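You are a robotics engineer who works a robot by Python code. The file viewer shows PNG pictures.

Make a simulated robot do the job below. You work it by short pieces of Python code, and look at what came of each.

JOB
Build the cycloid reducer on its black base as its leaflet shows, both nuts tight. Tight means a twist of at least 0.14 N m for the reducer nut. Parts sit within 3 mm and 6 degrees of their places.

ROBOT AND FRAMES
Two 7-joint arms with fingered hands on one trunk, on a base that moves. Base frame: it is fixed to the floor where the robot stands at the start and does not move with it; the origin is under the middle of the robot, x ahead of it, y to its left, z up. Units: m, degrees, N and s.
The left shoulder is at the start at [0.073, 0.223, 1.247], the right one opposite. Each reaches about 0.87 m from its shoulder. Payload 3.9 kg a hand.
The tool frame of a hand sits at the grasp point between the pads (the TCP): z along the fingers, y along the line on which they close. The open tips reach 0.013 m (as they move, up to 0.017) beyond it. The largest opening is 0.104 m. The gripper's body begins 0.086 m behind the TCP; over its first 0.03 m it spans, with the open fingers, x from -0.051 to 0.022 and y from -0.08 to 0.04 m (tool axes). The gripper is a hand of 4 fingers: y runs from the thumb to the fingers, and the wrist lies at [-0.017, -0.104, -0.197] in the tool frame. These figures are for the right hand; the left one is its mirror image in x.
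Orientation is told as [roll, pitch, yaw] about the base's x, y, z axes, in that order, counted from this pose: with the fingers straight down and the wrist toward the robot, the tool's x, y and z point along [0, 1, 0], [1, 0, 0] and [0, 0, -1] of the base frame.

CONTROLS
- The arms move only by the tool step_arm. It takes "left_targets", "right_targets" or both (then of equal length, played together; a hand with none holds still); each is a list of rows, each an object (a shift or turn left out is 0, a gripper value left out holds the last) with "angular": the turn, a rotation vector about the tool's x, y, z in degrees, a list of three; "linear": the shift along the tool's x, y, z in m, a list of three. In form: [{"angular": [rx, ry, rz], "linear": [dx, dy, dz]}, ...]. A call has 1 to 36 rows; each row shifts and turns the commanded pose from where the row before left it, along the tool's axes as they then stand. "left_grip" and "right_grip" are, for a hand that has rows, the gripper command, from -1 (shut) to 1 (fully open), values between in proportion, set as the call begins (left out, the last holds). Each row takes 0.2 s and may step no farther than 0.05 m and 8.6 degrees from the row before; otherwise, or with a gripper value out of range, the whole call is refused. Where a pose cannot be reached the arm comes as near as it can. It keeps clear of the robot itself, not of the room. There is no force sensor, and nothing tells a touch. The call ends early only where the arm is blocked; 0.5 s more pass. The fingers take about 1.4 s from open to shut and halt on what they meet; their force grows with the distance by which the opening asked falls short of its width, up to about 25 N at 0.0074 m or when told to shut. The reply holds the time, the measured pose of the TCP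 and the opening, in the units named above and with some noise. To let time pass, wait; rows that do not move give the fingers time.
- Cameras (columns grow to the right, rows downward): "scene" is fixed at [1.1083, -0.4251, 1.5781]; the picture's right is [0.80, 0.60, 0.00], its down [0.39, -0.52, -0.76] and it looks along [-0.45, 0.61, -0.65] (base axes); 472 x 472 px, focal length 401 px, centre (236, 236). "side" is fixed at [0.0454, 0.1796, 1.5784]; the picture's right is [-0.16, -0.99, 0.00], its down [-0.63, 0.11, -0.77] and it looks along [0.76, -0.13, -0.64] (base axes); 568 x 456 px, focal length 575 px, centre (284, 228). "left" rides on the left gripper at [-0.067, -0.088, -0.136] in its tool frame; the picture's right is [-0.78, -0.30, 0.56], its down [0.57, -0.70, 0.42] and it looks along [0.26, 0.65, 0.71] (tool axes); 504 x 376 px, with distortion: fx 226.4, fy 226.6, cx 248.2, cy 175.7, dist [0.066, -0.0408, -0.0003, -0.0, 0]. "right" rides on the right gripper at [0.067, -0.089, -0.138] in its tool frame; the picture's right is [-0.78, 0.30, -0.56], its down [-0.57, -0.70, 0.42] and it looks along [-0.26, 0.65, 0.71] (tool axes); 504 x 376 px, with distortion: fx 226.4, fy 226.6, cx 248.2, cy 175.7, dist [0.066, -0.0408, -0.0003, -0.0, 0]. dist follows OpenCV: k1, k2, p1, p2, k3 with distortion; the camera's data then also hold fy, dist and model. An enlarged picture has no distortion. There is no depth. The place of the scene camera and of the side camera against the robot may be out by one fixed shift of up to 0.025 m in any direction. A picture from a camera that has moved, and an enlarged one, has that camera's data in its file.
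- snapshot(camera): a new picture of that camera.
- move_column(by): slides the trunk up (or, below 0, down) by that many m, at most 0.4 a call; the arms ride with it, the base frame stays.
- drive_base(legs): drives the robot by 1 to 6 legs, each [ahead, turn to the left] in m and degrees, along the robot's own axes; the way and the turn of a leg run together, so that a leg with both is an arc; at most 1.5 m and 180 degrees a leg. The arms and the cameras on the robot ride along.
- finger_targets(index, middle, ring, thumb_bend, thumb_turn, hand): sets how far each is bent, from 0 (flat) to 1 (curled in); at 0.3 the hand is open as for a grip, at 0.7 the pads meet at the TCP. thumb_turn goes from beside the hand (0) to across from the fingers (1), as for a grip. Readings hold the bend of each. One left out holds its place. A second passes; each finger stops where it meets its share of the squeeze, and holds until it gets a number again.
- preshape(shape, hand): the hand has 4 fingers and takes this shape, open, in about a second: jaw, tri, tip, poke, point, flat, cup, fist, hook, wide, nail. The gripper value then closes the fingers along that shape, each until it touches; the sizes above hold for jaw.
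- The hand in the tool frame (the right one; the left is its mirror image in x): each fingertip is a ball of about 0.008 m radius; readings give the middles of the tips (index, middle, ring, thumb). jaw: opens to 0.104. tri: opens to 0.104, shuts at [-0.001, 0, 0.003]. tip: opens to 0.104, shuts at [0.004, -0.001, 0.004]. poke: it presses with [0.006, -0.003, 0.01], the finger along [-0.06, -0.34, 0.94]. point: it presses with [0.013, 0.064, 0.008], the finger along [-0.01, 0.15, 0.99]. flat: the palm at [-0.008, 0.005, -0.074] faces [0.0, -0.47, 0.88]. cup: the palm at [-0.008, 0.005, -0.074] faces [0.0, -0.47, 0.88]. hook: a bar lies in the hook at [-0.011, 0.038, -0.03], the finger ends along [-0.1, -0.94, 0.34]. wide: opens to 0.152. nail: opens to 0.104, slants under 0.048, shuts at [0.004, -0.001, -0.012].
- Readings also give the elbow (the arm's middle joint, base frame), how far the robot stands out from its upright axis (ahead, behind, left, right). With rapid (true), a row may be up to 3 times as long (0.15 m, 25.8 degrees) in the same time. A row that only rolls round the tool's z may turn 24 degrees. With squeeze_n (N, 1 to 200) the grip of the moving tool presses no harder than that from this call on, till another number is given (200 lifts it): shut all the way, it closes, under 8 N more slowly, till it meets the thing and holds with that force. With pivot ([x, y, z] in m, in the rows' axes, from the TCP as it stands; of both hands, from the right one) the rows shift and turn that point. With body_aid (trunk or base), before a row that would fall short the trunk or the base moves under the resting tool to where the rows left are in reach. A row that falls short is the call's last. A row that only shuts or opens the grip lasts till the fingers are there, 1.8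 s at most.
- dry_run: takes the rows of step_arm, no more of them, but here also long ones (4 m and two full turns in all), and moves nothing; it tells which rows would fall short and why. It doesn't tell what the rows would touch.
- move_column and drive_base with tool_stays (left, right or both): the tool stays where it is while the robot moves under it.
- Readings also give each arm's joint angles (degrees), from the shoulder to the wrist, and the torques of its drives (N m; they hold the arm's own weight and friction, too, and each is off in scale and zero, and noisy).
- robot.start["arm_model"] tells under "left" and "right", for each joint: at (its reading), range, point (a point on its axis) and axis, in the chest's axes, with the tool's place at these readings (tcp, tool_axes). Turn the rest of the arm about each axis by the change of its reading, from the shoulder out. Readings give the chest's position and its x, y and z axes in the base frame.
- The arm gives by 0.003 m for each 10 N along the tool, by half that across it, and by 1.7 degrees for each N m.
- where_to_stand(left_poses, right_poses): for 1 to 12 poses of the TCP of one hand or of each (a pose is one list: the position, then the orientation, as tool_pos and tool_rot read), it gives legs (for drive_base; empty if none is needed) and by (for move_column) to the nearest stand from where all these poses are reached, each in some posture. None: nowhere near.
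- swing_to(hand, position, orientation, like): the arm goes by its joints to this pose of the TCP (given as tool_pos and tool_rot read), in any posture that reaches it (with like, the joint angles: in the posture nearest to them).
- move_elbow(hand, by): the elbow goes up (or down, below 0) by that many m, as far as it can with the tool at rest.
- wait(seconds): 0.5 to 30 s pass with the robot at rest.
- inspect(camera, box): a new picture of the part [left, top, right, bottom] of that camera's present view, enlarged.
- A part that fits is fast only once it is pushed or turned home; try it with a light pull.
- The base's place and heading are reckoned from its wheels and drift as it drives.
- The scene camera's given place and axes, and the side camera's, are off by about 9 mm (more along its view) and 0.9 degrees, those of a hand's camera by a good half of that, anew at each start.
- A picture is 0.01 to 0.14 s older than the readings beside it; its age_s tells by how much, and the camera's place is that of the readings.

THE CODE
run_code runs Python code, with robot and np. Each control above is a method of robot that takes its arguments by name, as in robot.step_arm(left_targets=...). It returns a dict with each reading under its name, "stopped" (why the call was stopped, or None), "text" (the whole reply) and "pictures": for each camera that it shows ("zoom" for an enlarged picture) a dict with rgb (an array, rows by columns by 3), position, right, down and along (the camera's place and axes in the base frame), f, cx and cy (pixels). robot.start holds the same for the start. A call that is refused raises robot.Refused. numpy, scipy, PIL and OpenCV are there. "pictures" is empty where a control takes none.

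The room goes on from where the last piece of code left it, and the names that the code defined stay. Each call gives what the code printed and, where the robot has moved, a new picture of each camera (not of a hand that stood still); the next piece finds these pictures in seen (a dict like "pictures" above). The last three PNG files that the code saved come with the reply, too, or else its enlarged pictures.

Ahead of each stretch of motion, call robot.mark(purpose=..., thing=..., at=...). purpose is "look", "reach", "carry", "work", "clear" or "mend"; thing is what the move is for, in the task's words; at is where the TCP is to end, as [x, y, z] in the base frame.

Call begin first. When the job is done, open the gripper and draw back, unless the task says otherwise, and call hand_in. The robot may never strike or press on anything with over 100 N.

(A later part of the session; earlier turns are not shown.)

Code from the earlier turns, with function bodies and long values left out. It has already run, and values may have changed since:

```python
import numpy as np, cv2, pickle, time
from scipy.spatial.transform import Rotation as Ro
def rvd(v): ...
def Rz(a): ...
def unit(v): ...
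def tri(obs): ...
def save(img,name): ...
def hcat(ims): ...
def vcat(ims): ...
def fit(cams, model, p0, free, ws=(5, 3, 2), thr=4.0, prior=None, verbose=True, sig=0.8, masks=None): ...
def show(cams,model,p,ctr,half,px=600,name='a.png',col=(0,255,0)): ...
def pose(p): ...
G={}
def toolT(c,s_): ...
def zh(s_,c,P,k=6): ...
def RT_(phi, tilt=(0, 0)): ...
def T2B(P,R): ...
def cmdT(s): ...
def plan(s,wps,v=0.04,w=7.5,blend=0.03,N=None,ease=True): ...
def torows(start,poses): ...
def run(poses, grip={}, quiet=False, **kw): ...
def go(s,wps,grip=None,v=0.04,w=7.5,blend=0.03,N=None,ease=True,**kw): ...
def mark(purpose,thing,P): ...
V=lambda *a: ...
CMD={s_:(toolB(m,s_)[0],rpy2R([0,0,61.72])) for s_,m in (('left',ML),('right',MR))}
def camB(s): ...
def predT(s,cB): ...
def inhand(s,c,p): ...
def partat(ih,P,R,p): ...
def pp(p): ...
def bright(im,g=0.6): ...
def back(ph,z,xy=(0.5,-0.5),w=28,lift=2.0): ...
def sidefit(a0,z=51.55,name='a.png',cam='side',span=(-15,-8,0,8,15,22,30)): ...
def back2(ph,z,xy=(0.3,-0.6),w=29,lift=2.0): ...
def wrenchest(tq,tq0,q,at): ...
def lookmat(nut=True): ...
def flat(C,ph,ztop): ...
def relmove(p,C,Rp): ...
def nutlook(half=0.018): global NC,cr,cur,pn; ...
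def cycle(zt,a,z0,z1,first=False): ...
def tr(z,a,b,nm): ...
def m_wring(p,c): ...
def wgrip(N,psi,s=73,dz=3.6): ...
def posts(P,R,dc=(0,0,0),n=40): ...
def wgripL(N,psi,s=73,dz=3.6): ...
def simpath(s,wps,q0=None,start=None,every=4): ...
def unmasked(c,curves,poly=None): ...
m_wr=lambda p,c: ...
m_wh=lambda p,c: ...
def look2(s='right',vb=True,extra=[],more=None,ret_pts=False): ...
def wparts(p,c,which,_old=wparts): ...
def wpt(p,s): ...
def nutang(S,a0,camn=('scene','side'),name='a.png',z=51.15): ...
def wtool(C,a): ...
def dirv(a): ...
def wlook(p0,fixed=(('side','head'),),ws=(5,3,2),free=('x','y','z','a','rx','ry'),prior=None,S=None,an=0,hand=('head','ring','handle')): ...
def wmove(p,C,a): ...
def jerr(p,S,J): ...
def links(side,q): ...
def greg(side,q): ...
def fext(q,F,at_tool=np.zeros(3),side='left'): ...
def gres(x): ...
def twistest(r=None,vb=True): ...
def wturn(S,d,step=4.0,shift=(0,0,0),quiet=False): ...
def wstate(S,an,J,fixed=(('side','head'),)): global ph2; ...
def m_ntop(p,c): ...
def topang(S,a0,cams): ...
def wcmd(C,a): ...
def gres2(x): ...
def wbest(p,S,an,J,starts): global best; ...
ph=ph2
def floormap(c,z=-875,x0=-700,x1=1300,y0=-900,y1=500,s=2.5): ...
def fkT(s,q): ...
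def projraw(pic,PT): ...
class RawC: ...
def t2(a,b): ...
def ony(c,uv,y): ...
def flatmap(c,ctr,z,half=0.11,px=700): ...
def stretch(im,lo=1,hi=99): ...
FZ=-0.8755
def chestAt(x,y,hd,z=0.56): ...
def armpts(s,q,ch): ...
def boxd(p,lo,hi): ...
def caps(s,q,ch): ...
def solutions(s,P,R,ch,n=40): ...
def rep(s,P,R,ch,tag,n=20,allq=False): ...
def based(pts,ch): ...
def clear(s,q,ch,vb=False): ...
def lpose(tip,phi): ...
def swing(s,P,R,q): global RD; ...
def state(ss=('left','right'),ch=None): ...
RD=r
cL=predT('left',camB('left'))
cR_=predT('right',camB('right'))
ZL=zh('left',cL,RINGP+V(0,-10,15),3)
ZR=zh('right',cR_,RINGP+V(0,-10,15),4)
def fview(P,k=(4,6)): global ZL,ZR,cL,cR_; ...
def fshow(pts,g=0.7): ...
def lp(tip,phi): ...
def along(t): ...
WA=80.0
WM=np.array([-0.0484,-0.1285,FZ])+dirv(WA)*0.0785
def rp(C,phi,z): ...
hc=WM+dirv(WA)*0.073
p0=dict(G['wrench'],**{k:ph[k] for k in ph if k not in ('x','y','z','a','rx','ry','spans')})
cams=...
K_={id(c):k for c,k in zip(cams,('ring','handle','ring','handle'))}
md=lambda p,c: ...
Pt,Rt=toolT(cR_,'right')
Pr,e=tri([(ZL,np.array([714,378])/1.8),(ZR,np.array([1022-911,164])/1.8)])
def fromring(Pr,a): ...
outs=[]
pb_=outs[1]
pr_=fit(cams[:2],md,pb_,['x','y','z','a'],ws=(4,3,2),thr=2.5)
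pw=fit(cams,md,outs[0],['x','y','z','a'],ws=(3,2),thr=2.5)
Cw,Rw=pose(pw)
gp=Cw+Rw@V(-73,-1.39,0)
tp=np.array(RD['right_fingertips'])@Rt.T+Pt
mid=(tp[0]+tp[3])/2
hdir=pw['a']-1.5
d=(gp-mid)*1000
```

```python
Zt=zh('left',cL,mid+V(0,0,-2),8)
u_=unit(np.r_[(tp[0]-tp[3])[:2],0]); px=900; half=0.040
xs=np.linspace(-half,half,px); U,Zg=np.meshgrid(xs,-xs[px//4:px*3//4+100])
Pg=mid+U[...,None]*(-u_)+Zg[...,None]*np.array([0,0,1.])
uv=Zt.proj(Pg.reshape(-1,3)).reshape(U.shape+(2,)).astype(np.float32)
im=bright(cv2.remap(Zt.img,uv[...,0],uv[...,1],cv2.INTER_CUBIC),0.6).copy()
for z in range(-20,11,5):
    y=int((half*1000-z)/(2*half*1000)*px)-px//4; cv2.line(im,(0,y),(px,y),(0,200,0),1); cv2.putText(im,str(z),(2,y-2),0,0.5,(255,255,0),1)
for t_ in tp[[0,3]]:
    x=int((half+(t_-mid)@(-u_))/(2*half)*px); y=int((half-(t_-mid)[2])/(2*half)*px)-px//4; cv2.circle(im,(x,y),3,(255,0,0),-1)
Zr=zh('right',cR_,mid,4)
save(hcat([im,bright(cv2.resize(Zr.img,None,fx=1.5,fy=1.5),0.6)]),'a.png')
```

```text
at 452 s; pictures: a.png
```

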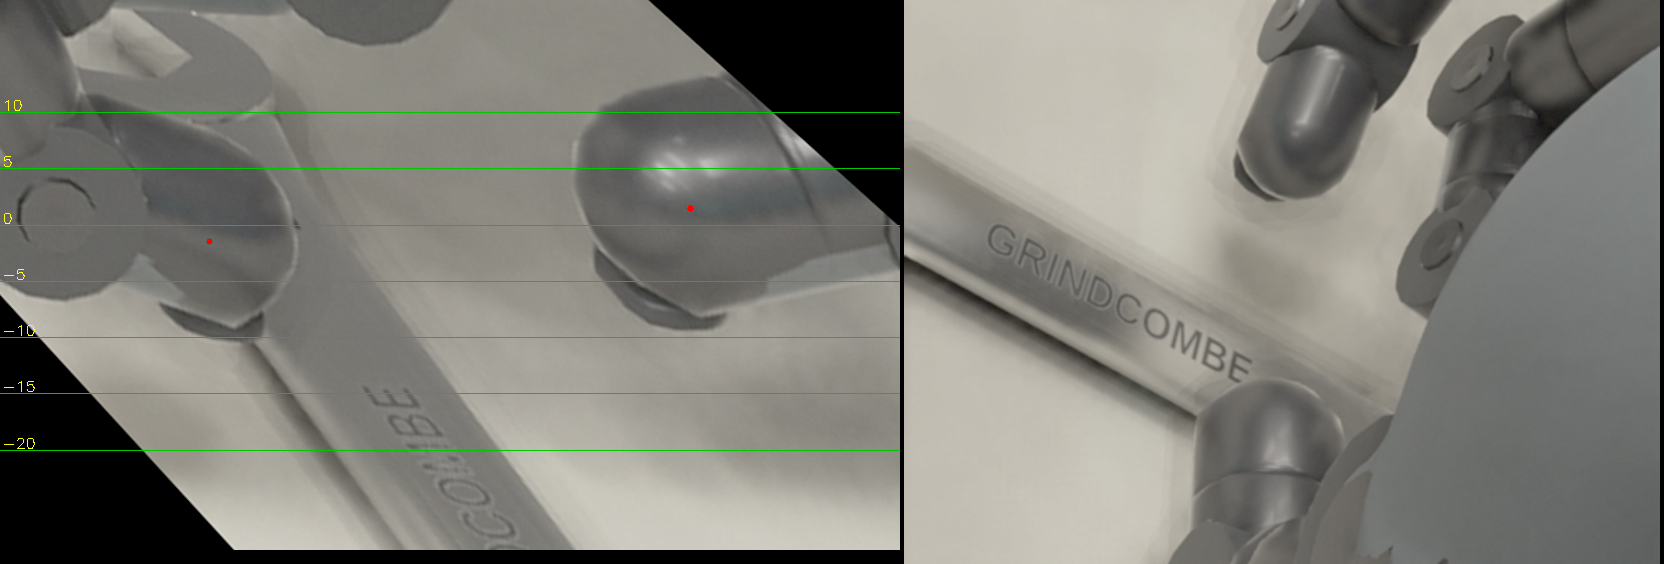

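```python
PRc,RRc=cmdT('right'); Q=Rz(-6.0)
# turn about the middle between the tips, shift onto the grip point
midc=PRc+(mid-Pt); shift=np.r_[(gp-mid)[:2],0]
P1=midc+shift+Q@(PRc-midc); R1=Q@RRc
f0=np.array(RD['right_fingertips'])
wps=[(P1+V(0,0,-9),R1),(P1+V(0,0,-20.3),R1)]
mark('mend','dropped wrench',wps[-1][0])
r=go('right',wps,v=0.006,w=3,blend=0.002,quiet=True); state(('right',))
print((np.array(RD['right_fingertips'])-f0)[[0,3]]*1000)
fview(gp+V(0,0,6),(7,4)); Pt,Rt=toolT(cR_,'right'); tp=np.array(RD['right_fingertips'])@Rt.T+Pt; mid=(tp[0]+tp[3])/2
print('tips',np.round(tp[[0,3]]*1000,1),'seen-cmd',np.round((Pt-cmdT('right')[0])*1000,1)); d=(gp-mid)*1000; print('along',d@dirv(hdir),'across',d@dirv(hdir+90))
fshow([(tp[[0,3]],(255,0,0)),([gp+V(0,0,2)+dirv(hdir)*t for t in np.arange(-0.03,0.031,0.01)],(0,255,0))],0.6)
```

```text
right [37, 14, -61, 63, 58, -37, -27] [('Bup', 50), ('Bel', 51), ('Bfo', 88), ('fo', 108)] elbow [ 257 -335  336] wrist [ 72 -72 193]
[[-0.7 -0.2 -0.6]
 [ 0.   0.   0. ]]
tips [[ -55.1  -45.8 -867.4]
 [ -13.9  -56.1 -865.5]] seen-cmd [ 0.1 -0.6  0.2]
along 1.6846132867002217 across -1.5535412359344645
at 453 s; pictures: scene, right, side, a.png
```

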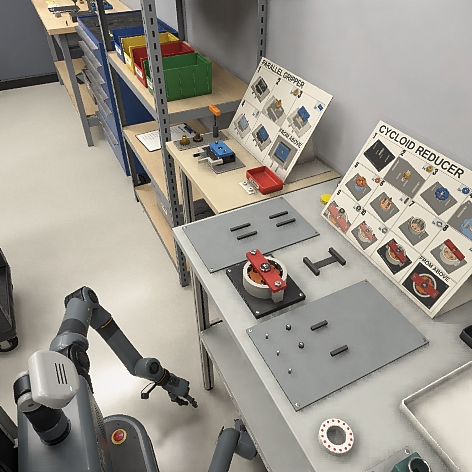

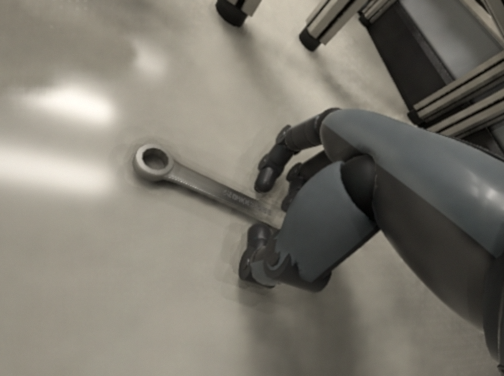

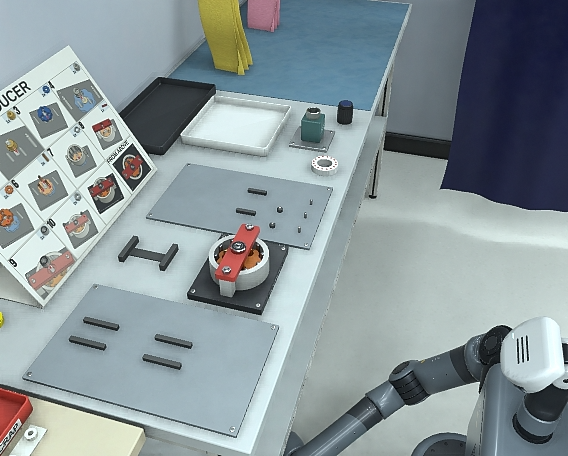

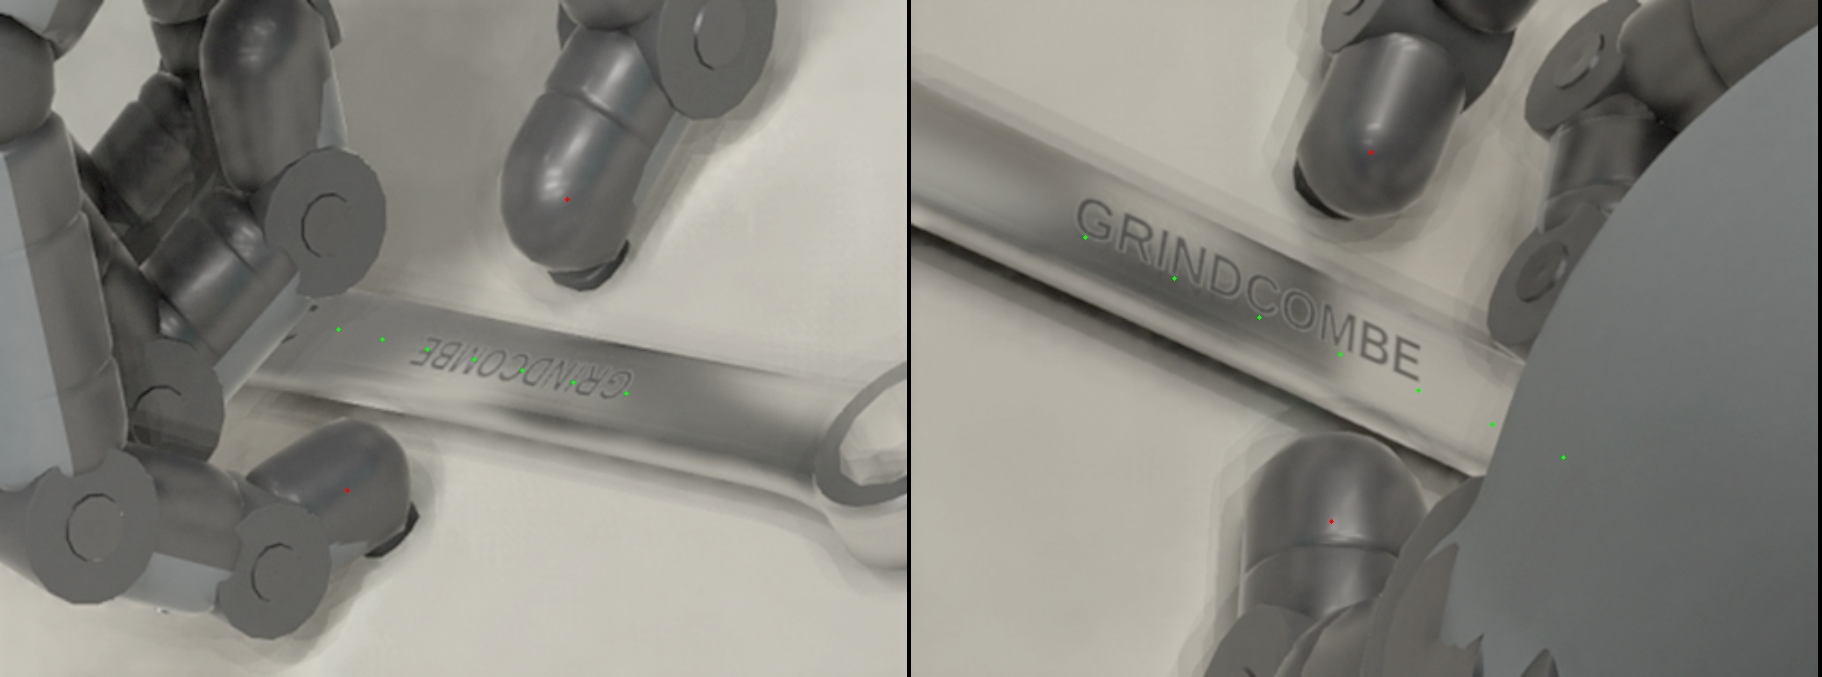

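```python
PRc,RRc=cmdT('right'); Q=rvd(dirv(hdir)*3.5); piv=PRc+(tp[0]-Pt)+V(0,0,-8)
P1=piv+Q@(PRc-piv)+V(0,0,-0.6); R1=Q@RRc
mark('mend','dropped wrench',P1)
r=run({'right':[T2B(P1,R1)]},quiet=True); print((np.array(RD['right_fingertips'])-f0)[[0,3]]*1000)
r=robot.step_arm(right_targets=[dict(linear=[0,0,0],angular=[0,0,0])],right_grip=-1,squeeze_n=6); RD=r
print(r['stopped'],r['right_width'],r['right_fingertips'],r['right_bend'])
fview(gp+V(0,0,6),(7,4)); Pt,Rt=toolT(cR_,'right'); tp=np.array(RD['right_fingertips'])@Rt.T+Pt; mid=(tp[0]+tp[3])/2
print('tips',np.round(tp[[0,3]]*1000,1),'seen-cmd',np.round((Pt-cmdT('right')[0])*1000,1))
fshow([(tp[[0,3]],(255,0,0)),([gp+V(0,0,2)+dirv(hdir)*t for t in np.arange(-0.03,0.031,0.01)],(0,255,0))],0.6)
```

```text
[[ 0.   0.8 -0.9]
 [ 0.   0.   0. ]]
None 0.0094 [[0.0072, 0.0082, -0.013], [-0.0102, -0.0032, -0.0483], [-0.0301, -0.0073, -0.0558], [0.0, -0.0173, -0.0139]] [0.75, 0.94, 0.96, 0.5, 1.0]
tips [[ -41.9  -49.4 -866.4]
 [ -15.7  -53.2 -866.9]] seen-cmd [ 1.5 -0.8  1.8]
at 455 s; pictures: scene, right, side, a.png
```

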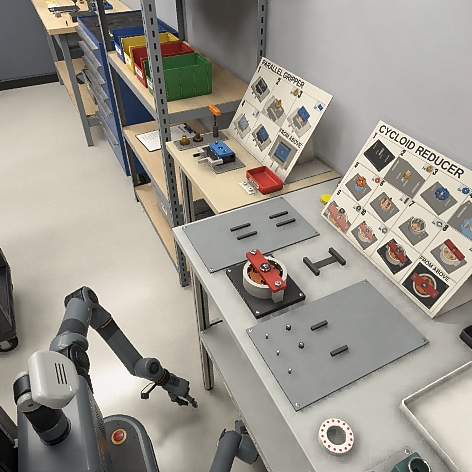

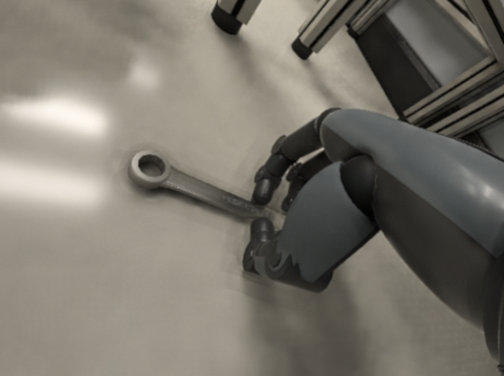

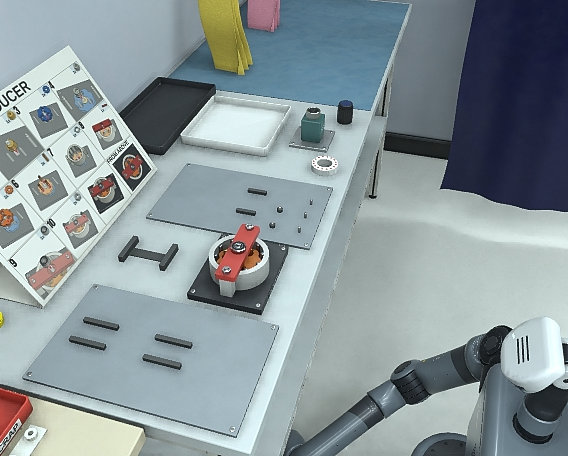

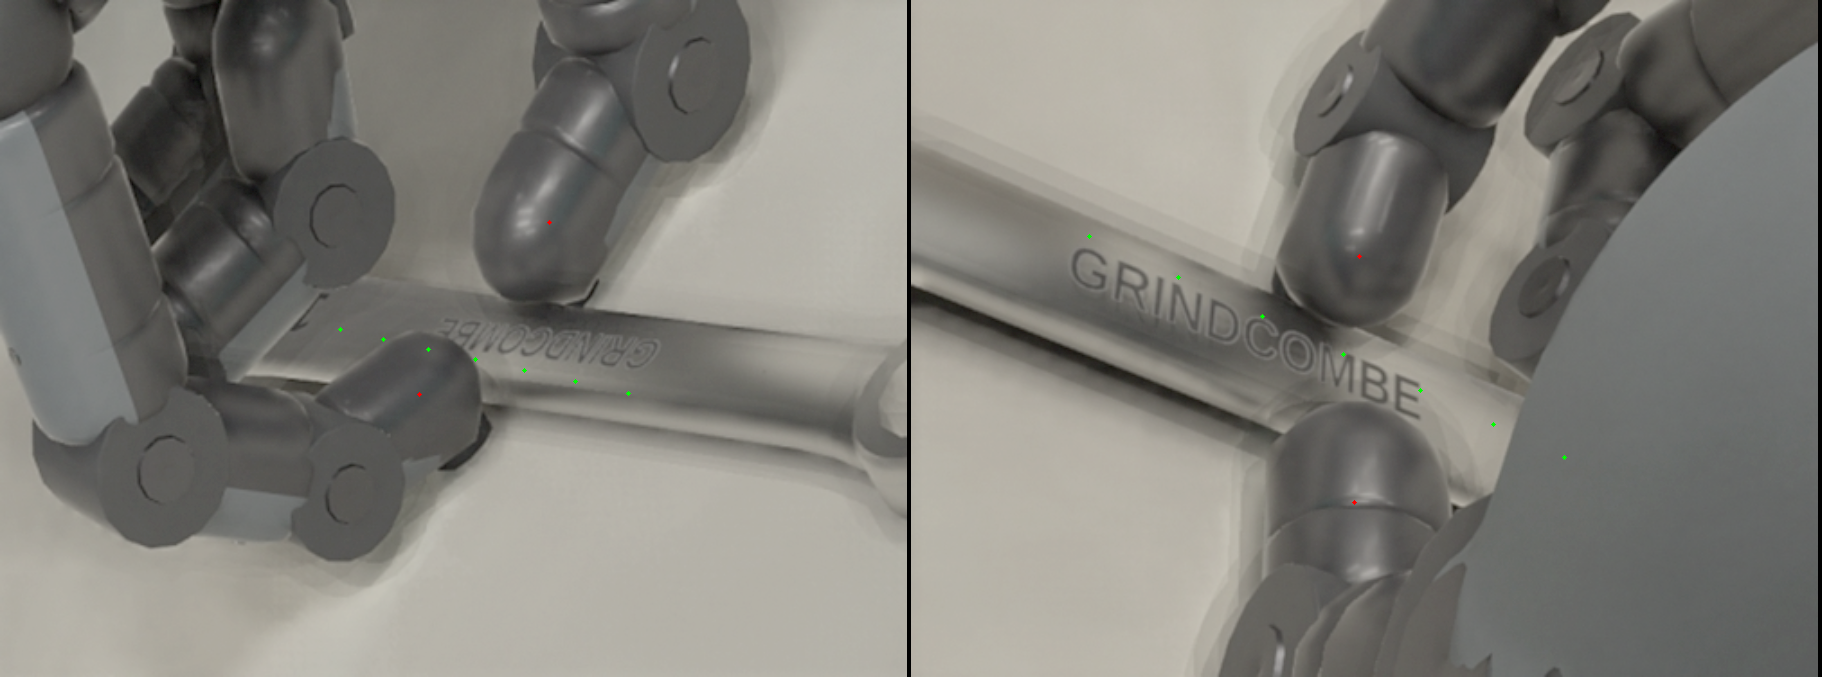

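```python
PRc,RRc=cmdT('right')
mark('mend','dropped wrench',PRc+V(0,0,17))
r=run({'right':[T2B(PRc+V(0,0,z),RRc) for z in (3,8,13,17)]},quiet=True)
print(r['right_width'],r['right_fingertips'],r['right_bend'])
fview(gp+V(0,0,18),(4,2.2)); Pt,Rt=toolT(cR_,'right'); tp=np.array(RD['right_fingertips'])@Rt.T+Pt; mid=(tp[0]+tp[3])/2
print('tips',np.round(tp[[0,3]]*1000,1),'seen-cmd',np.round((Pt-cmdT('right')[0])*1000,1))
fshow([(tp[[0,3]],(255,0,0))],0.6)
```

```text
0.0043 [[0.0077, 0.0072, -0.0113], [-0.0116, -0.0023, -0.0567], [-0.0302, -0.0044, -0.0633], [0.0004, -0.0161, -0.0134]] [0.75, 1.0, 1.0, 0.5, 1.0]
tips [[ -43.2  -50.6 -851.8]
 [ -18.8  -53.4 -851.2]] seen-cmd [-0.4 -1.1  1.1]
at 456 s; pictures: scene, right, side, a.png
```

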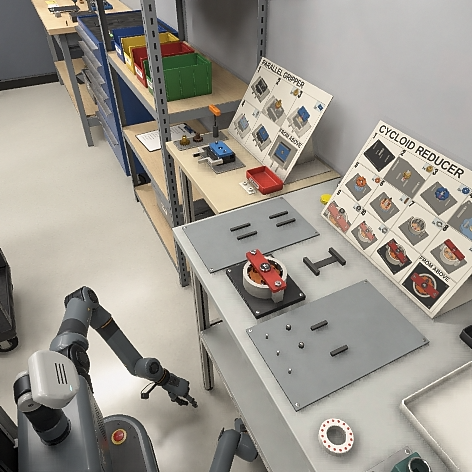

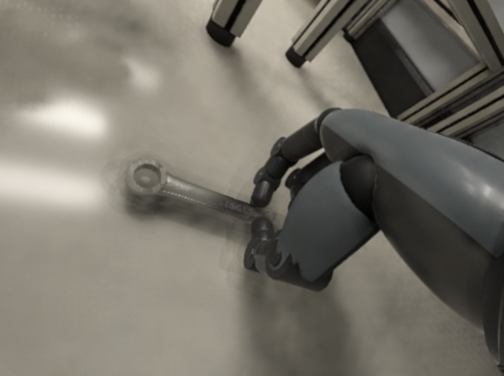

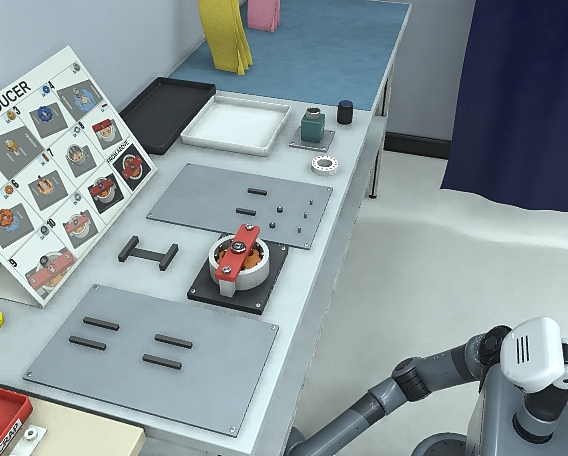

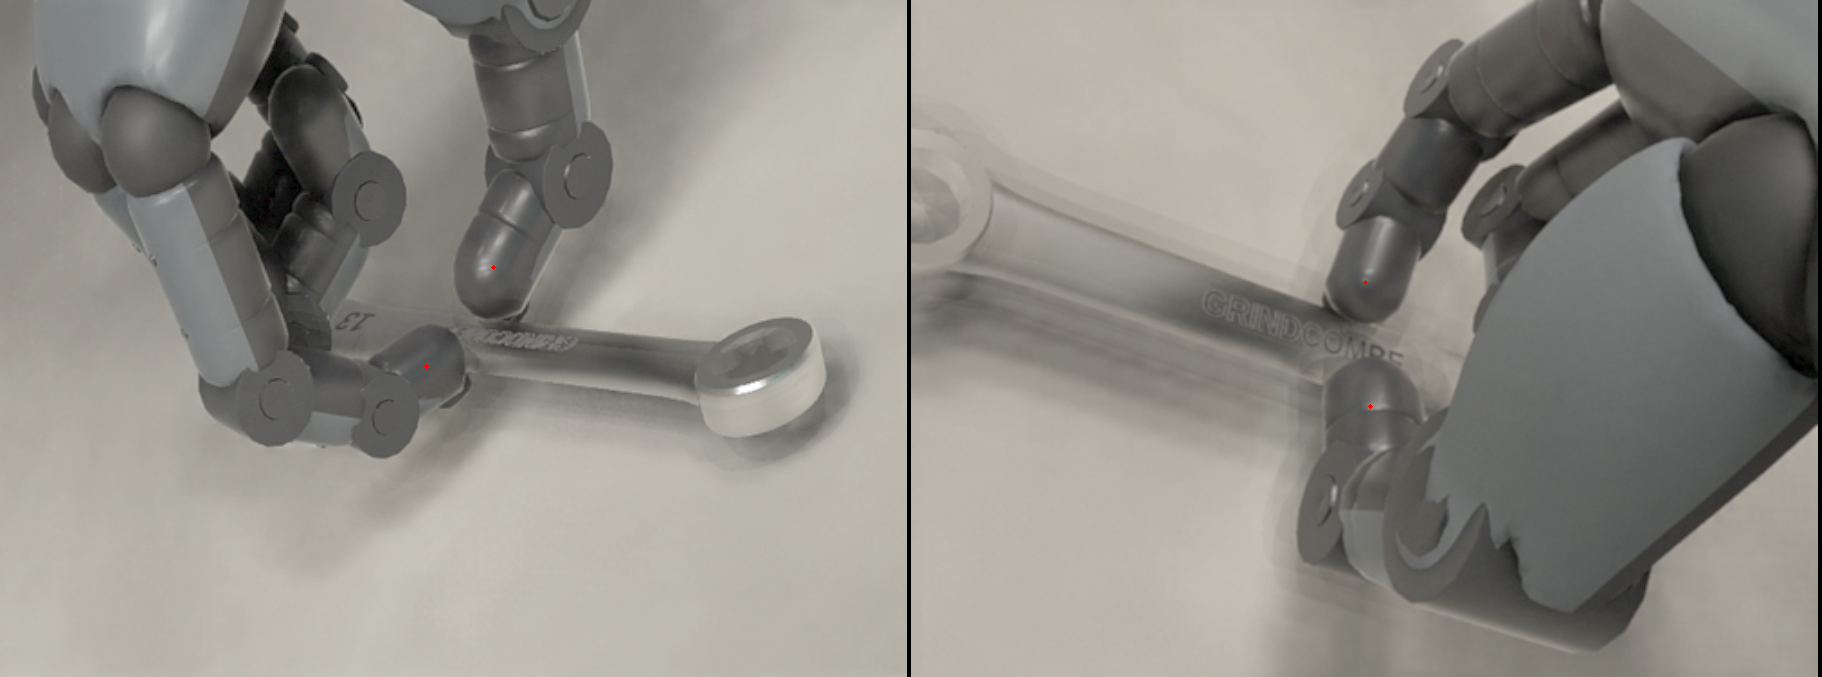

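```python
c1=zh('right',cR_,wpt(pw,150)+V(3,0,15),5); c2=zh('left',cL,wpt(pw,150)+V(3,0,15),6)
c3=zh('left',cL,mid+V(0,0,-6),12); c4=zh('right',cR_,mid+V(0,0,-4),7)
save(vcat([hcat([bright(cv2.resize(z.img,None,fx=1.8,fy=1.8),0.8) for z in zz]) for zz in ((c1,c2),(c4,c3))]),'a.png')
```

```text
at 456 s; pictures: a.png
```

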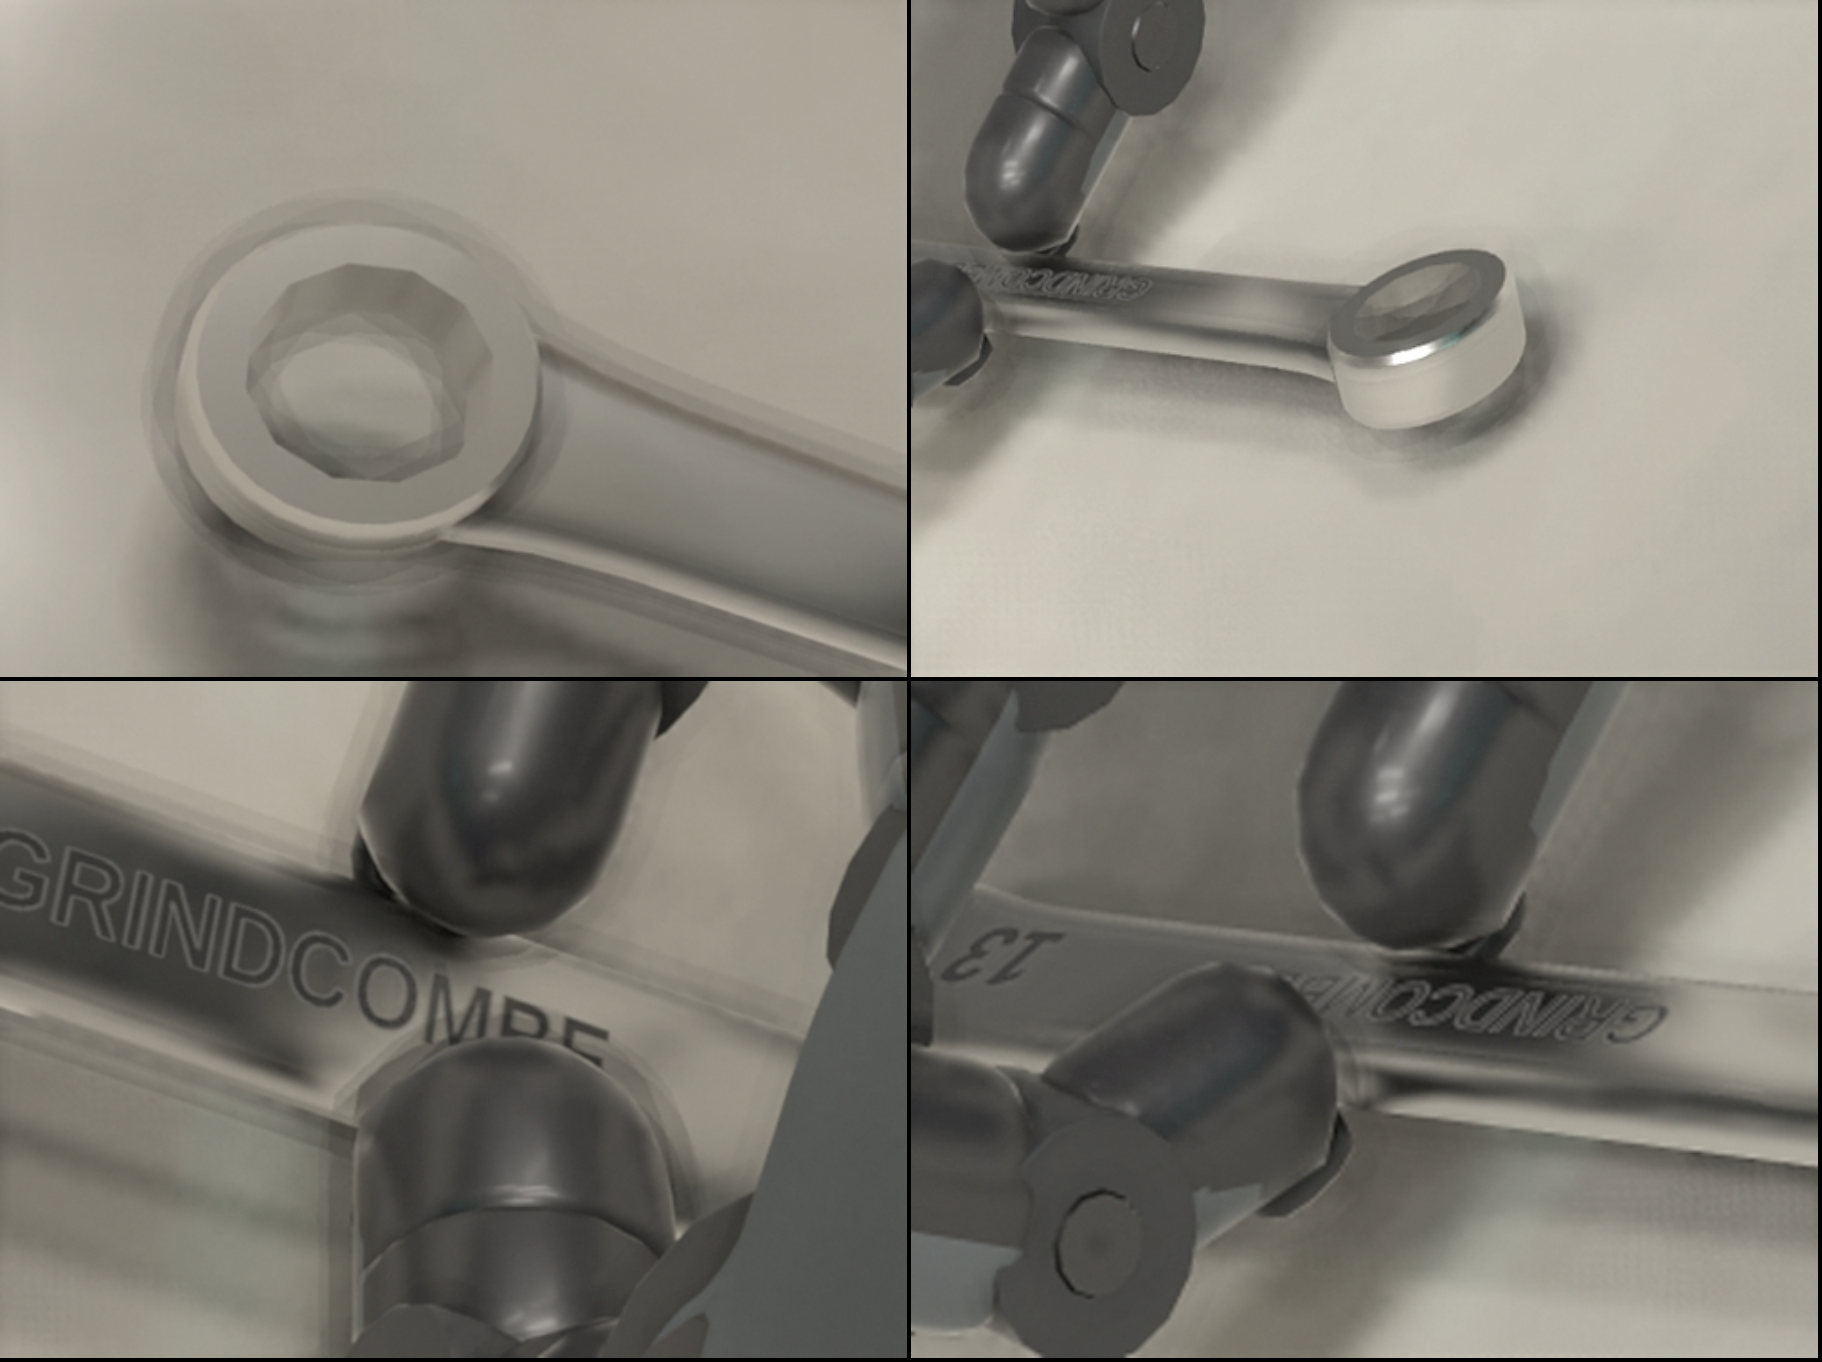

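```python
Pr,e=tri([(c1,np.array([368,373])/1.8),(c2,np.array([1418-911,307])/1.8)]); print(np.round(Pr*1000,1),e*1000)
def wfit2(pinit,free=('x','y','z','a','rx','ry'),ws=(6,4,3,2),both=True,sv=True):
    cams=[zh('right',cR_,wpt(pinit,148),5),zh('right',cR_,wpt(pinit,108),4)]; ks=['ring','handle']
    if both: cams+=[zh('left',cL,wpt(pinit,148),6),zh('left',cL,wpt(pinit,108),6)]; ks+=['ring','handle']
    K_={id(c):k for c,k in zip(cams,ks)}; md=lambda p,c: wparts(dict(p,spans=((88,130),)),c,(K_[id(c)],))
    p=fit(cams,md,pinit,list(free),ws=ws,thr=2.0)
    if sv: save(hcat([bright(show([c],md,p,wpt(p,148 if K_[id(c)]=='ring' else 108),0.026,450,None),0.8) for c in cams]),'a.png')
    return p
def through(Pring,Pgrip,roll):
    d=unit(Pgrip-Pring); a=np.degrees(np.arctan2(d[1],d[0]))+1.0; x=dirv(a)*np.sqrt(1-d[2]**2)+np.array([0,0,d[2]])
    y=unit(np.cross([0,0,1],x)); Rm=rvd(x*roll)@np.c_[x,y,np.cross(x,y)]
    v=np.degrees(Ro.from_matrix(Rm@Rz(a).T).as_rotvec()); C=Pring-Rm[:,2]*0.0048+x*0.15156
    return dict(p0,x=C[0]*1000,y=C[1]*1000,z=C[2]*1000,a=a+v[2],rx=v[0],ry=v[1])
pi_=through(Pr,mid+V(0,0,-7+4.8),10); print(pp(pi_))
pw2=wfit2(pi_)
Cw,Rw=pose(pw2); gp2=Cw+Rw@V(-73,-1.39,0); print('handle middle - tips middle',np.round((gp2-mid)*1000,1),'head z',round((Cw[2]+0.8761)*1000,1),'ring z',round((wpt(pw2,151.56)[2]+0.8761)*1000,1))
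```

```text
[ -42.8 -129.3 -856.8] [0.0142 0.0142]
{'x': -23.38, 'y': 21.08, 'z': -855.56, 'a': 82.53, 'rx': 3.55, 'ry': 9.61}
{'x': -22.33, 'y': 20.81, 'z': -855.88, 'a': 82.13, 'rx': 3.48, 'ry': 11.86} n [53, 28, 75, 24] med 0.41 in 0.68
handle middle - tips middle [-0.2  0.4 -7. ] head z 20.2 ring z 15.4
at 456 s; pictures: a.png
```

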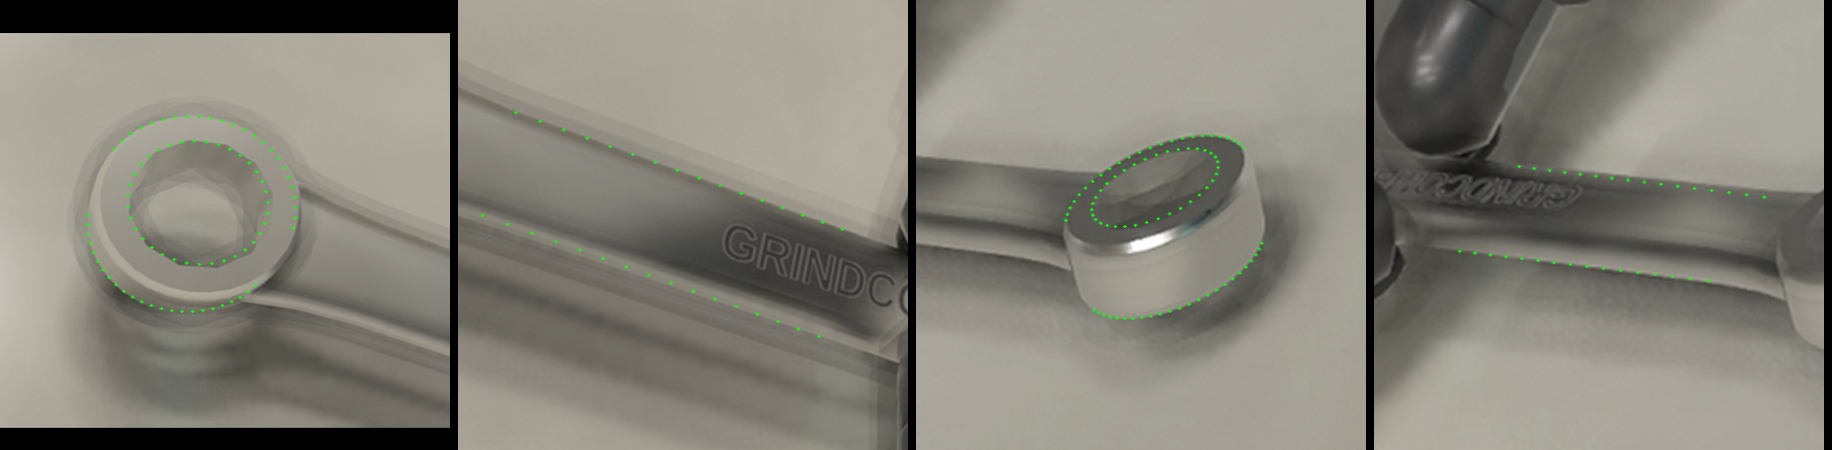

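```python
IHR=inhand('right',cR_,pw2); ref=(np.array(RD['right_fingertips']).copy(),pw2)
PRc,RRc=cmdT('right'); PLc,RLc=cmdT('left')
wr=[(PRc+V(15,-185,6),RRc)]
wl=[(np.array([-0.285,-0.262,FZ+0.11]),RT_(58))]
pr=plan('right',wr,v=0.02,w=3); pl=plan('left',wl,v=0.012,w=3)
print(len(pl),len(pr))
t1=robot.dry_run(left_targets=torows(CMD['left'],pl))['text']; t2=robot.dry_run(right_targets=torows(CMD['right'],pr))['text']; print(t1[:100]); print(t2[:100])
if t1.startswith('every row') and t2.startswith('every row'):
    n=max(len(pl),len(pr)); mark('mend','dropped wrench',wr[-1][0])
    r=run({'left':pl+[pl[-1]]*(n-len(pl)),'right':pr+[pr[-1]]*(n-len(pr))},quiet=True); state()
    print(r['right_width'],(np.array(r['right_fingertips'])-ref[0])[[0,3]]*1000)
    cL=predT('left',camB('left')); cR_=predT('right',camB('right')); Pt,Rt=toolT(cR_,'right')
    pp_=partat(IHR,Pt,Rt,pw2); print('rigid',pp(pp_)); pw3=wfit2(pp_,both=False,ws=(4,3,2))
```

```text
10 12
every row is in reach
left fingertips at the last pose, as now bent (base frame): [[0.449, 0.034, 0.
every row is in reach
right fingertips at the last pose, as now bent (base frame): [[0.634, -0.078, 
left [3, 99, -67, 120, -61, -10, 128] [('ha', 122), ('Bwr', 130), ('Bha', 139), ('Bfo', 143)] elbow [-510 -487  577] wrist [-354 -343  307]
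right [37, 41, -96, 101, 6, -22, 43] [('Bfo', 52), ('Bwr', 59), ('Bha', 82), ('Bel', 86)] elbow [ 383 -361  376] wrist [  96 -262  205]
0.004 [[-0.2 -1.  -1.1]
 [ 0.   0.   0. ]]
rigid {'x': -5.35, 'y': -166.58, 'z': -852.44, 'a': 82.07, 'rx': 3.22, 'ry': 12.03}
{'x': -7.27, 'y': -167.07, 'z': -858.24, 'a': 83.18, 'rx': -0.28, 'ry': 18.87} n [22, 31] med 0.28 in 0.74
at 461 s; pictures: scene, right, left, side, a.png
```

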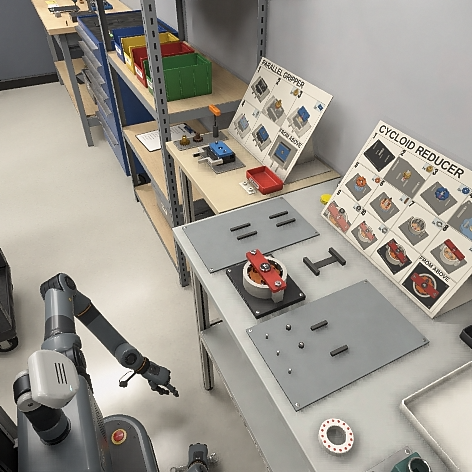

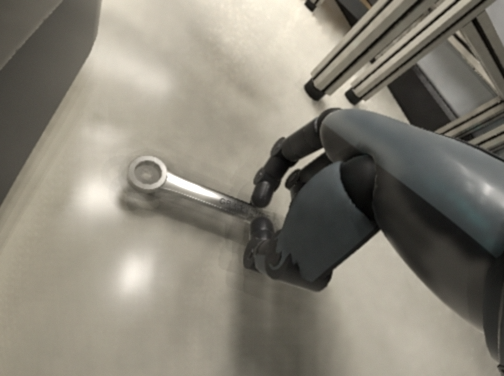

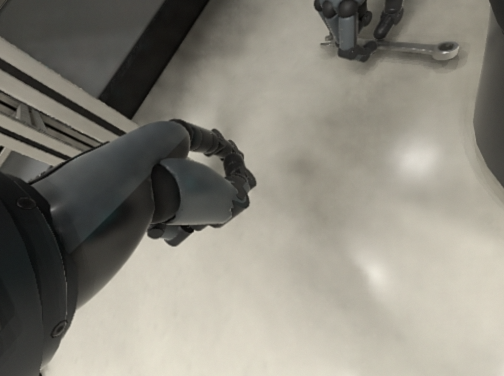

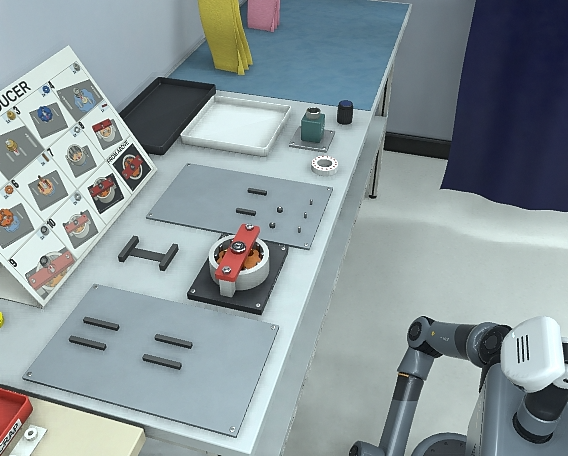

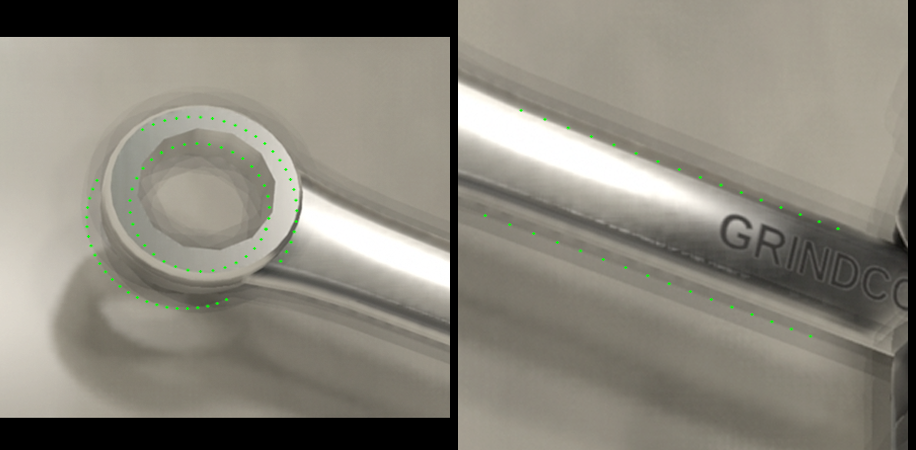

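```python
tp=np.array(RD['right_fingertips'])@Rt.T+Pt; mid=(tp[0]+tp[3])/2
c1=zh('right',cR_,wpt(pp_,150),5); c2=zh('left',cL,wpt(pp_,150),8)
c3=zh('left',cL,mid+V(0,0,-6),8); c4=zh('right',cR_,mid+V(0,0,-4),7)
save(vcat([hcat([bright(cv2.resize(z.img,None,fx=1.8,fy=1.8),0.8) for z in zz]) for zz in ((c1,c2),(c4,c3))]),'a.png')
```

```text
at 461 s; pictures: a.png
```

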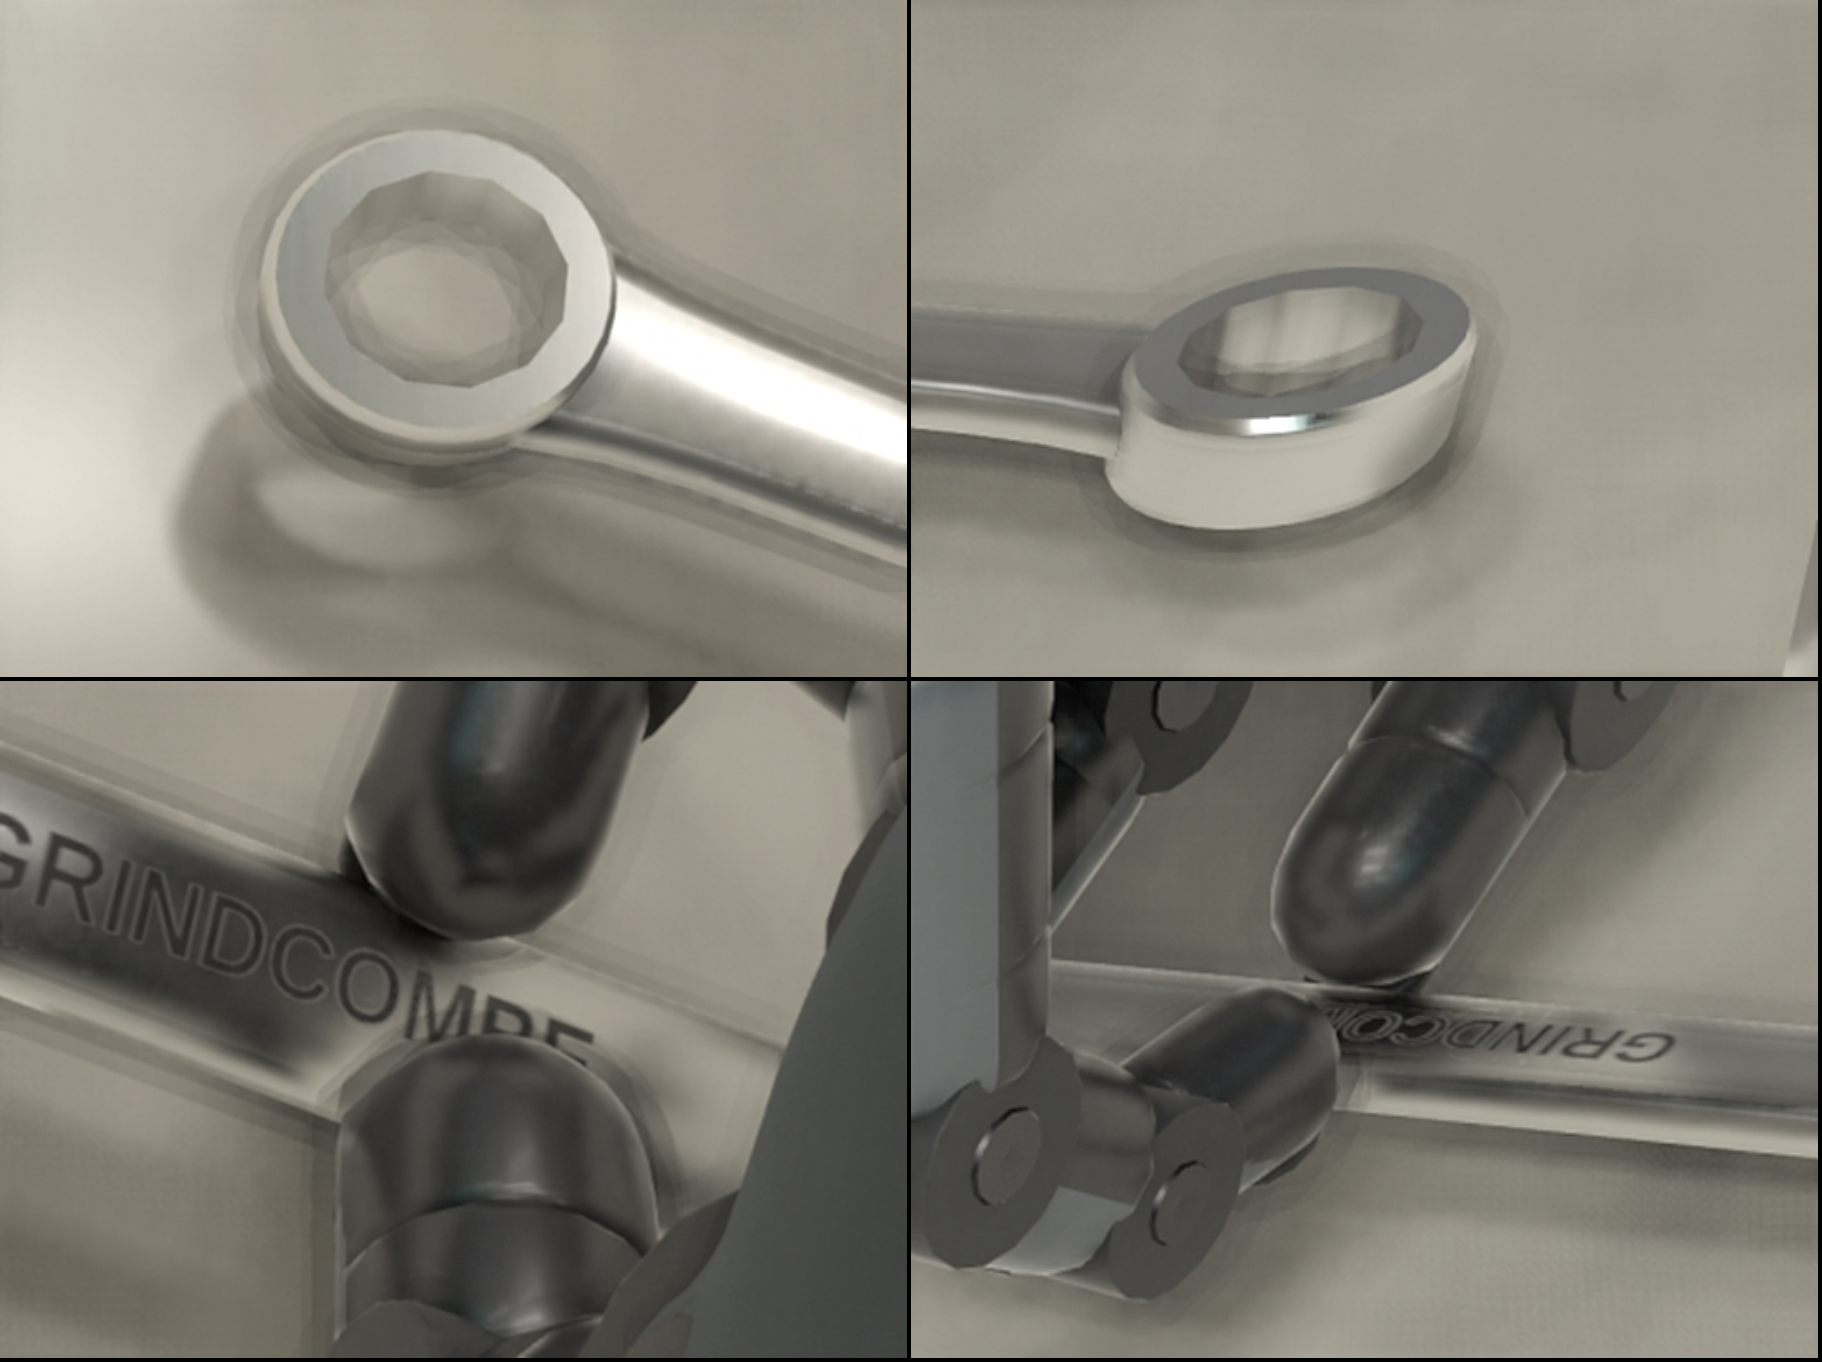

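```python
Pr,e=tri([(c1,np.array([445,279])/1.8),(c2,np.array([1300-911,342])/1.8)]); print(np.round(Pr*1000,1),e*1000)
pi_=through(Pr,mid+V(0,0,-7+4.8),17); print(pp(pi_))
pw3=wfit2(pi_)
Cw,Rw=pose(pw3); gp2=Cw+Rw@V(-73,-1.39,0); print('handle middle - tips middle',np.round((gp2-mid)*1000,1),'head z',round((Cw[2]+0.8761)*1000,1),'ring z',round((wpt(pw3,151.56)[2]+0.8761)*1000,1))
I3=inhand('right',cR_,pw3); print('in-hand turn',np.round(np.degrees(Ro.from_matrix(IHR[1].T@I3[1]).as_rotvec()),1))
print(np.round((tp[[0,3]]-gp2)@Rw*1000,1))
```

```text
[ -29.  -314.7 -853. ] [1.8334 1.8334]
{'x': -2.38, 'y': -165.46, 'z': -850.44, 'a': 79.75, 'rx': 5.77, 'ry': 16.21}
{'x': -1.45, 'y': -166.05, 'z': -853.34, 'a': 79.09, 'rx': 4.11, 'ry': 12.96} n [34, 24, 31, 30] med 0.73 in 0.55
handle middle - tips middle [-0.7  1.6 -8.5] head z 22.8 ring z 18.6
in-hand turn [ 1.1 -0.7 -2.9]
[[ -2.2  12.5   6. ]
 [ -0.2 -10.3  11. ]]
at 461 s; pictures: a.png
```

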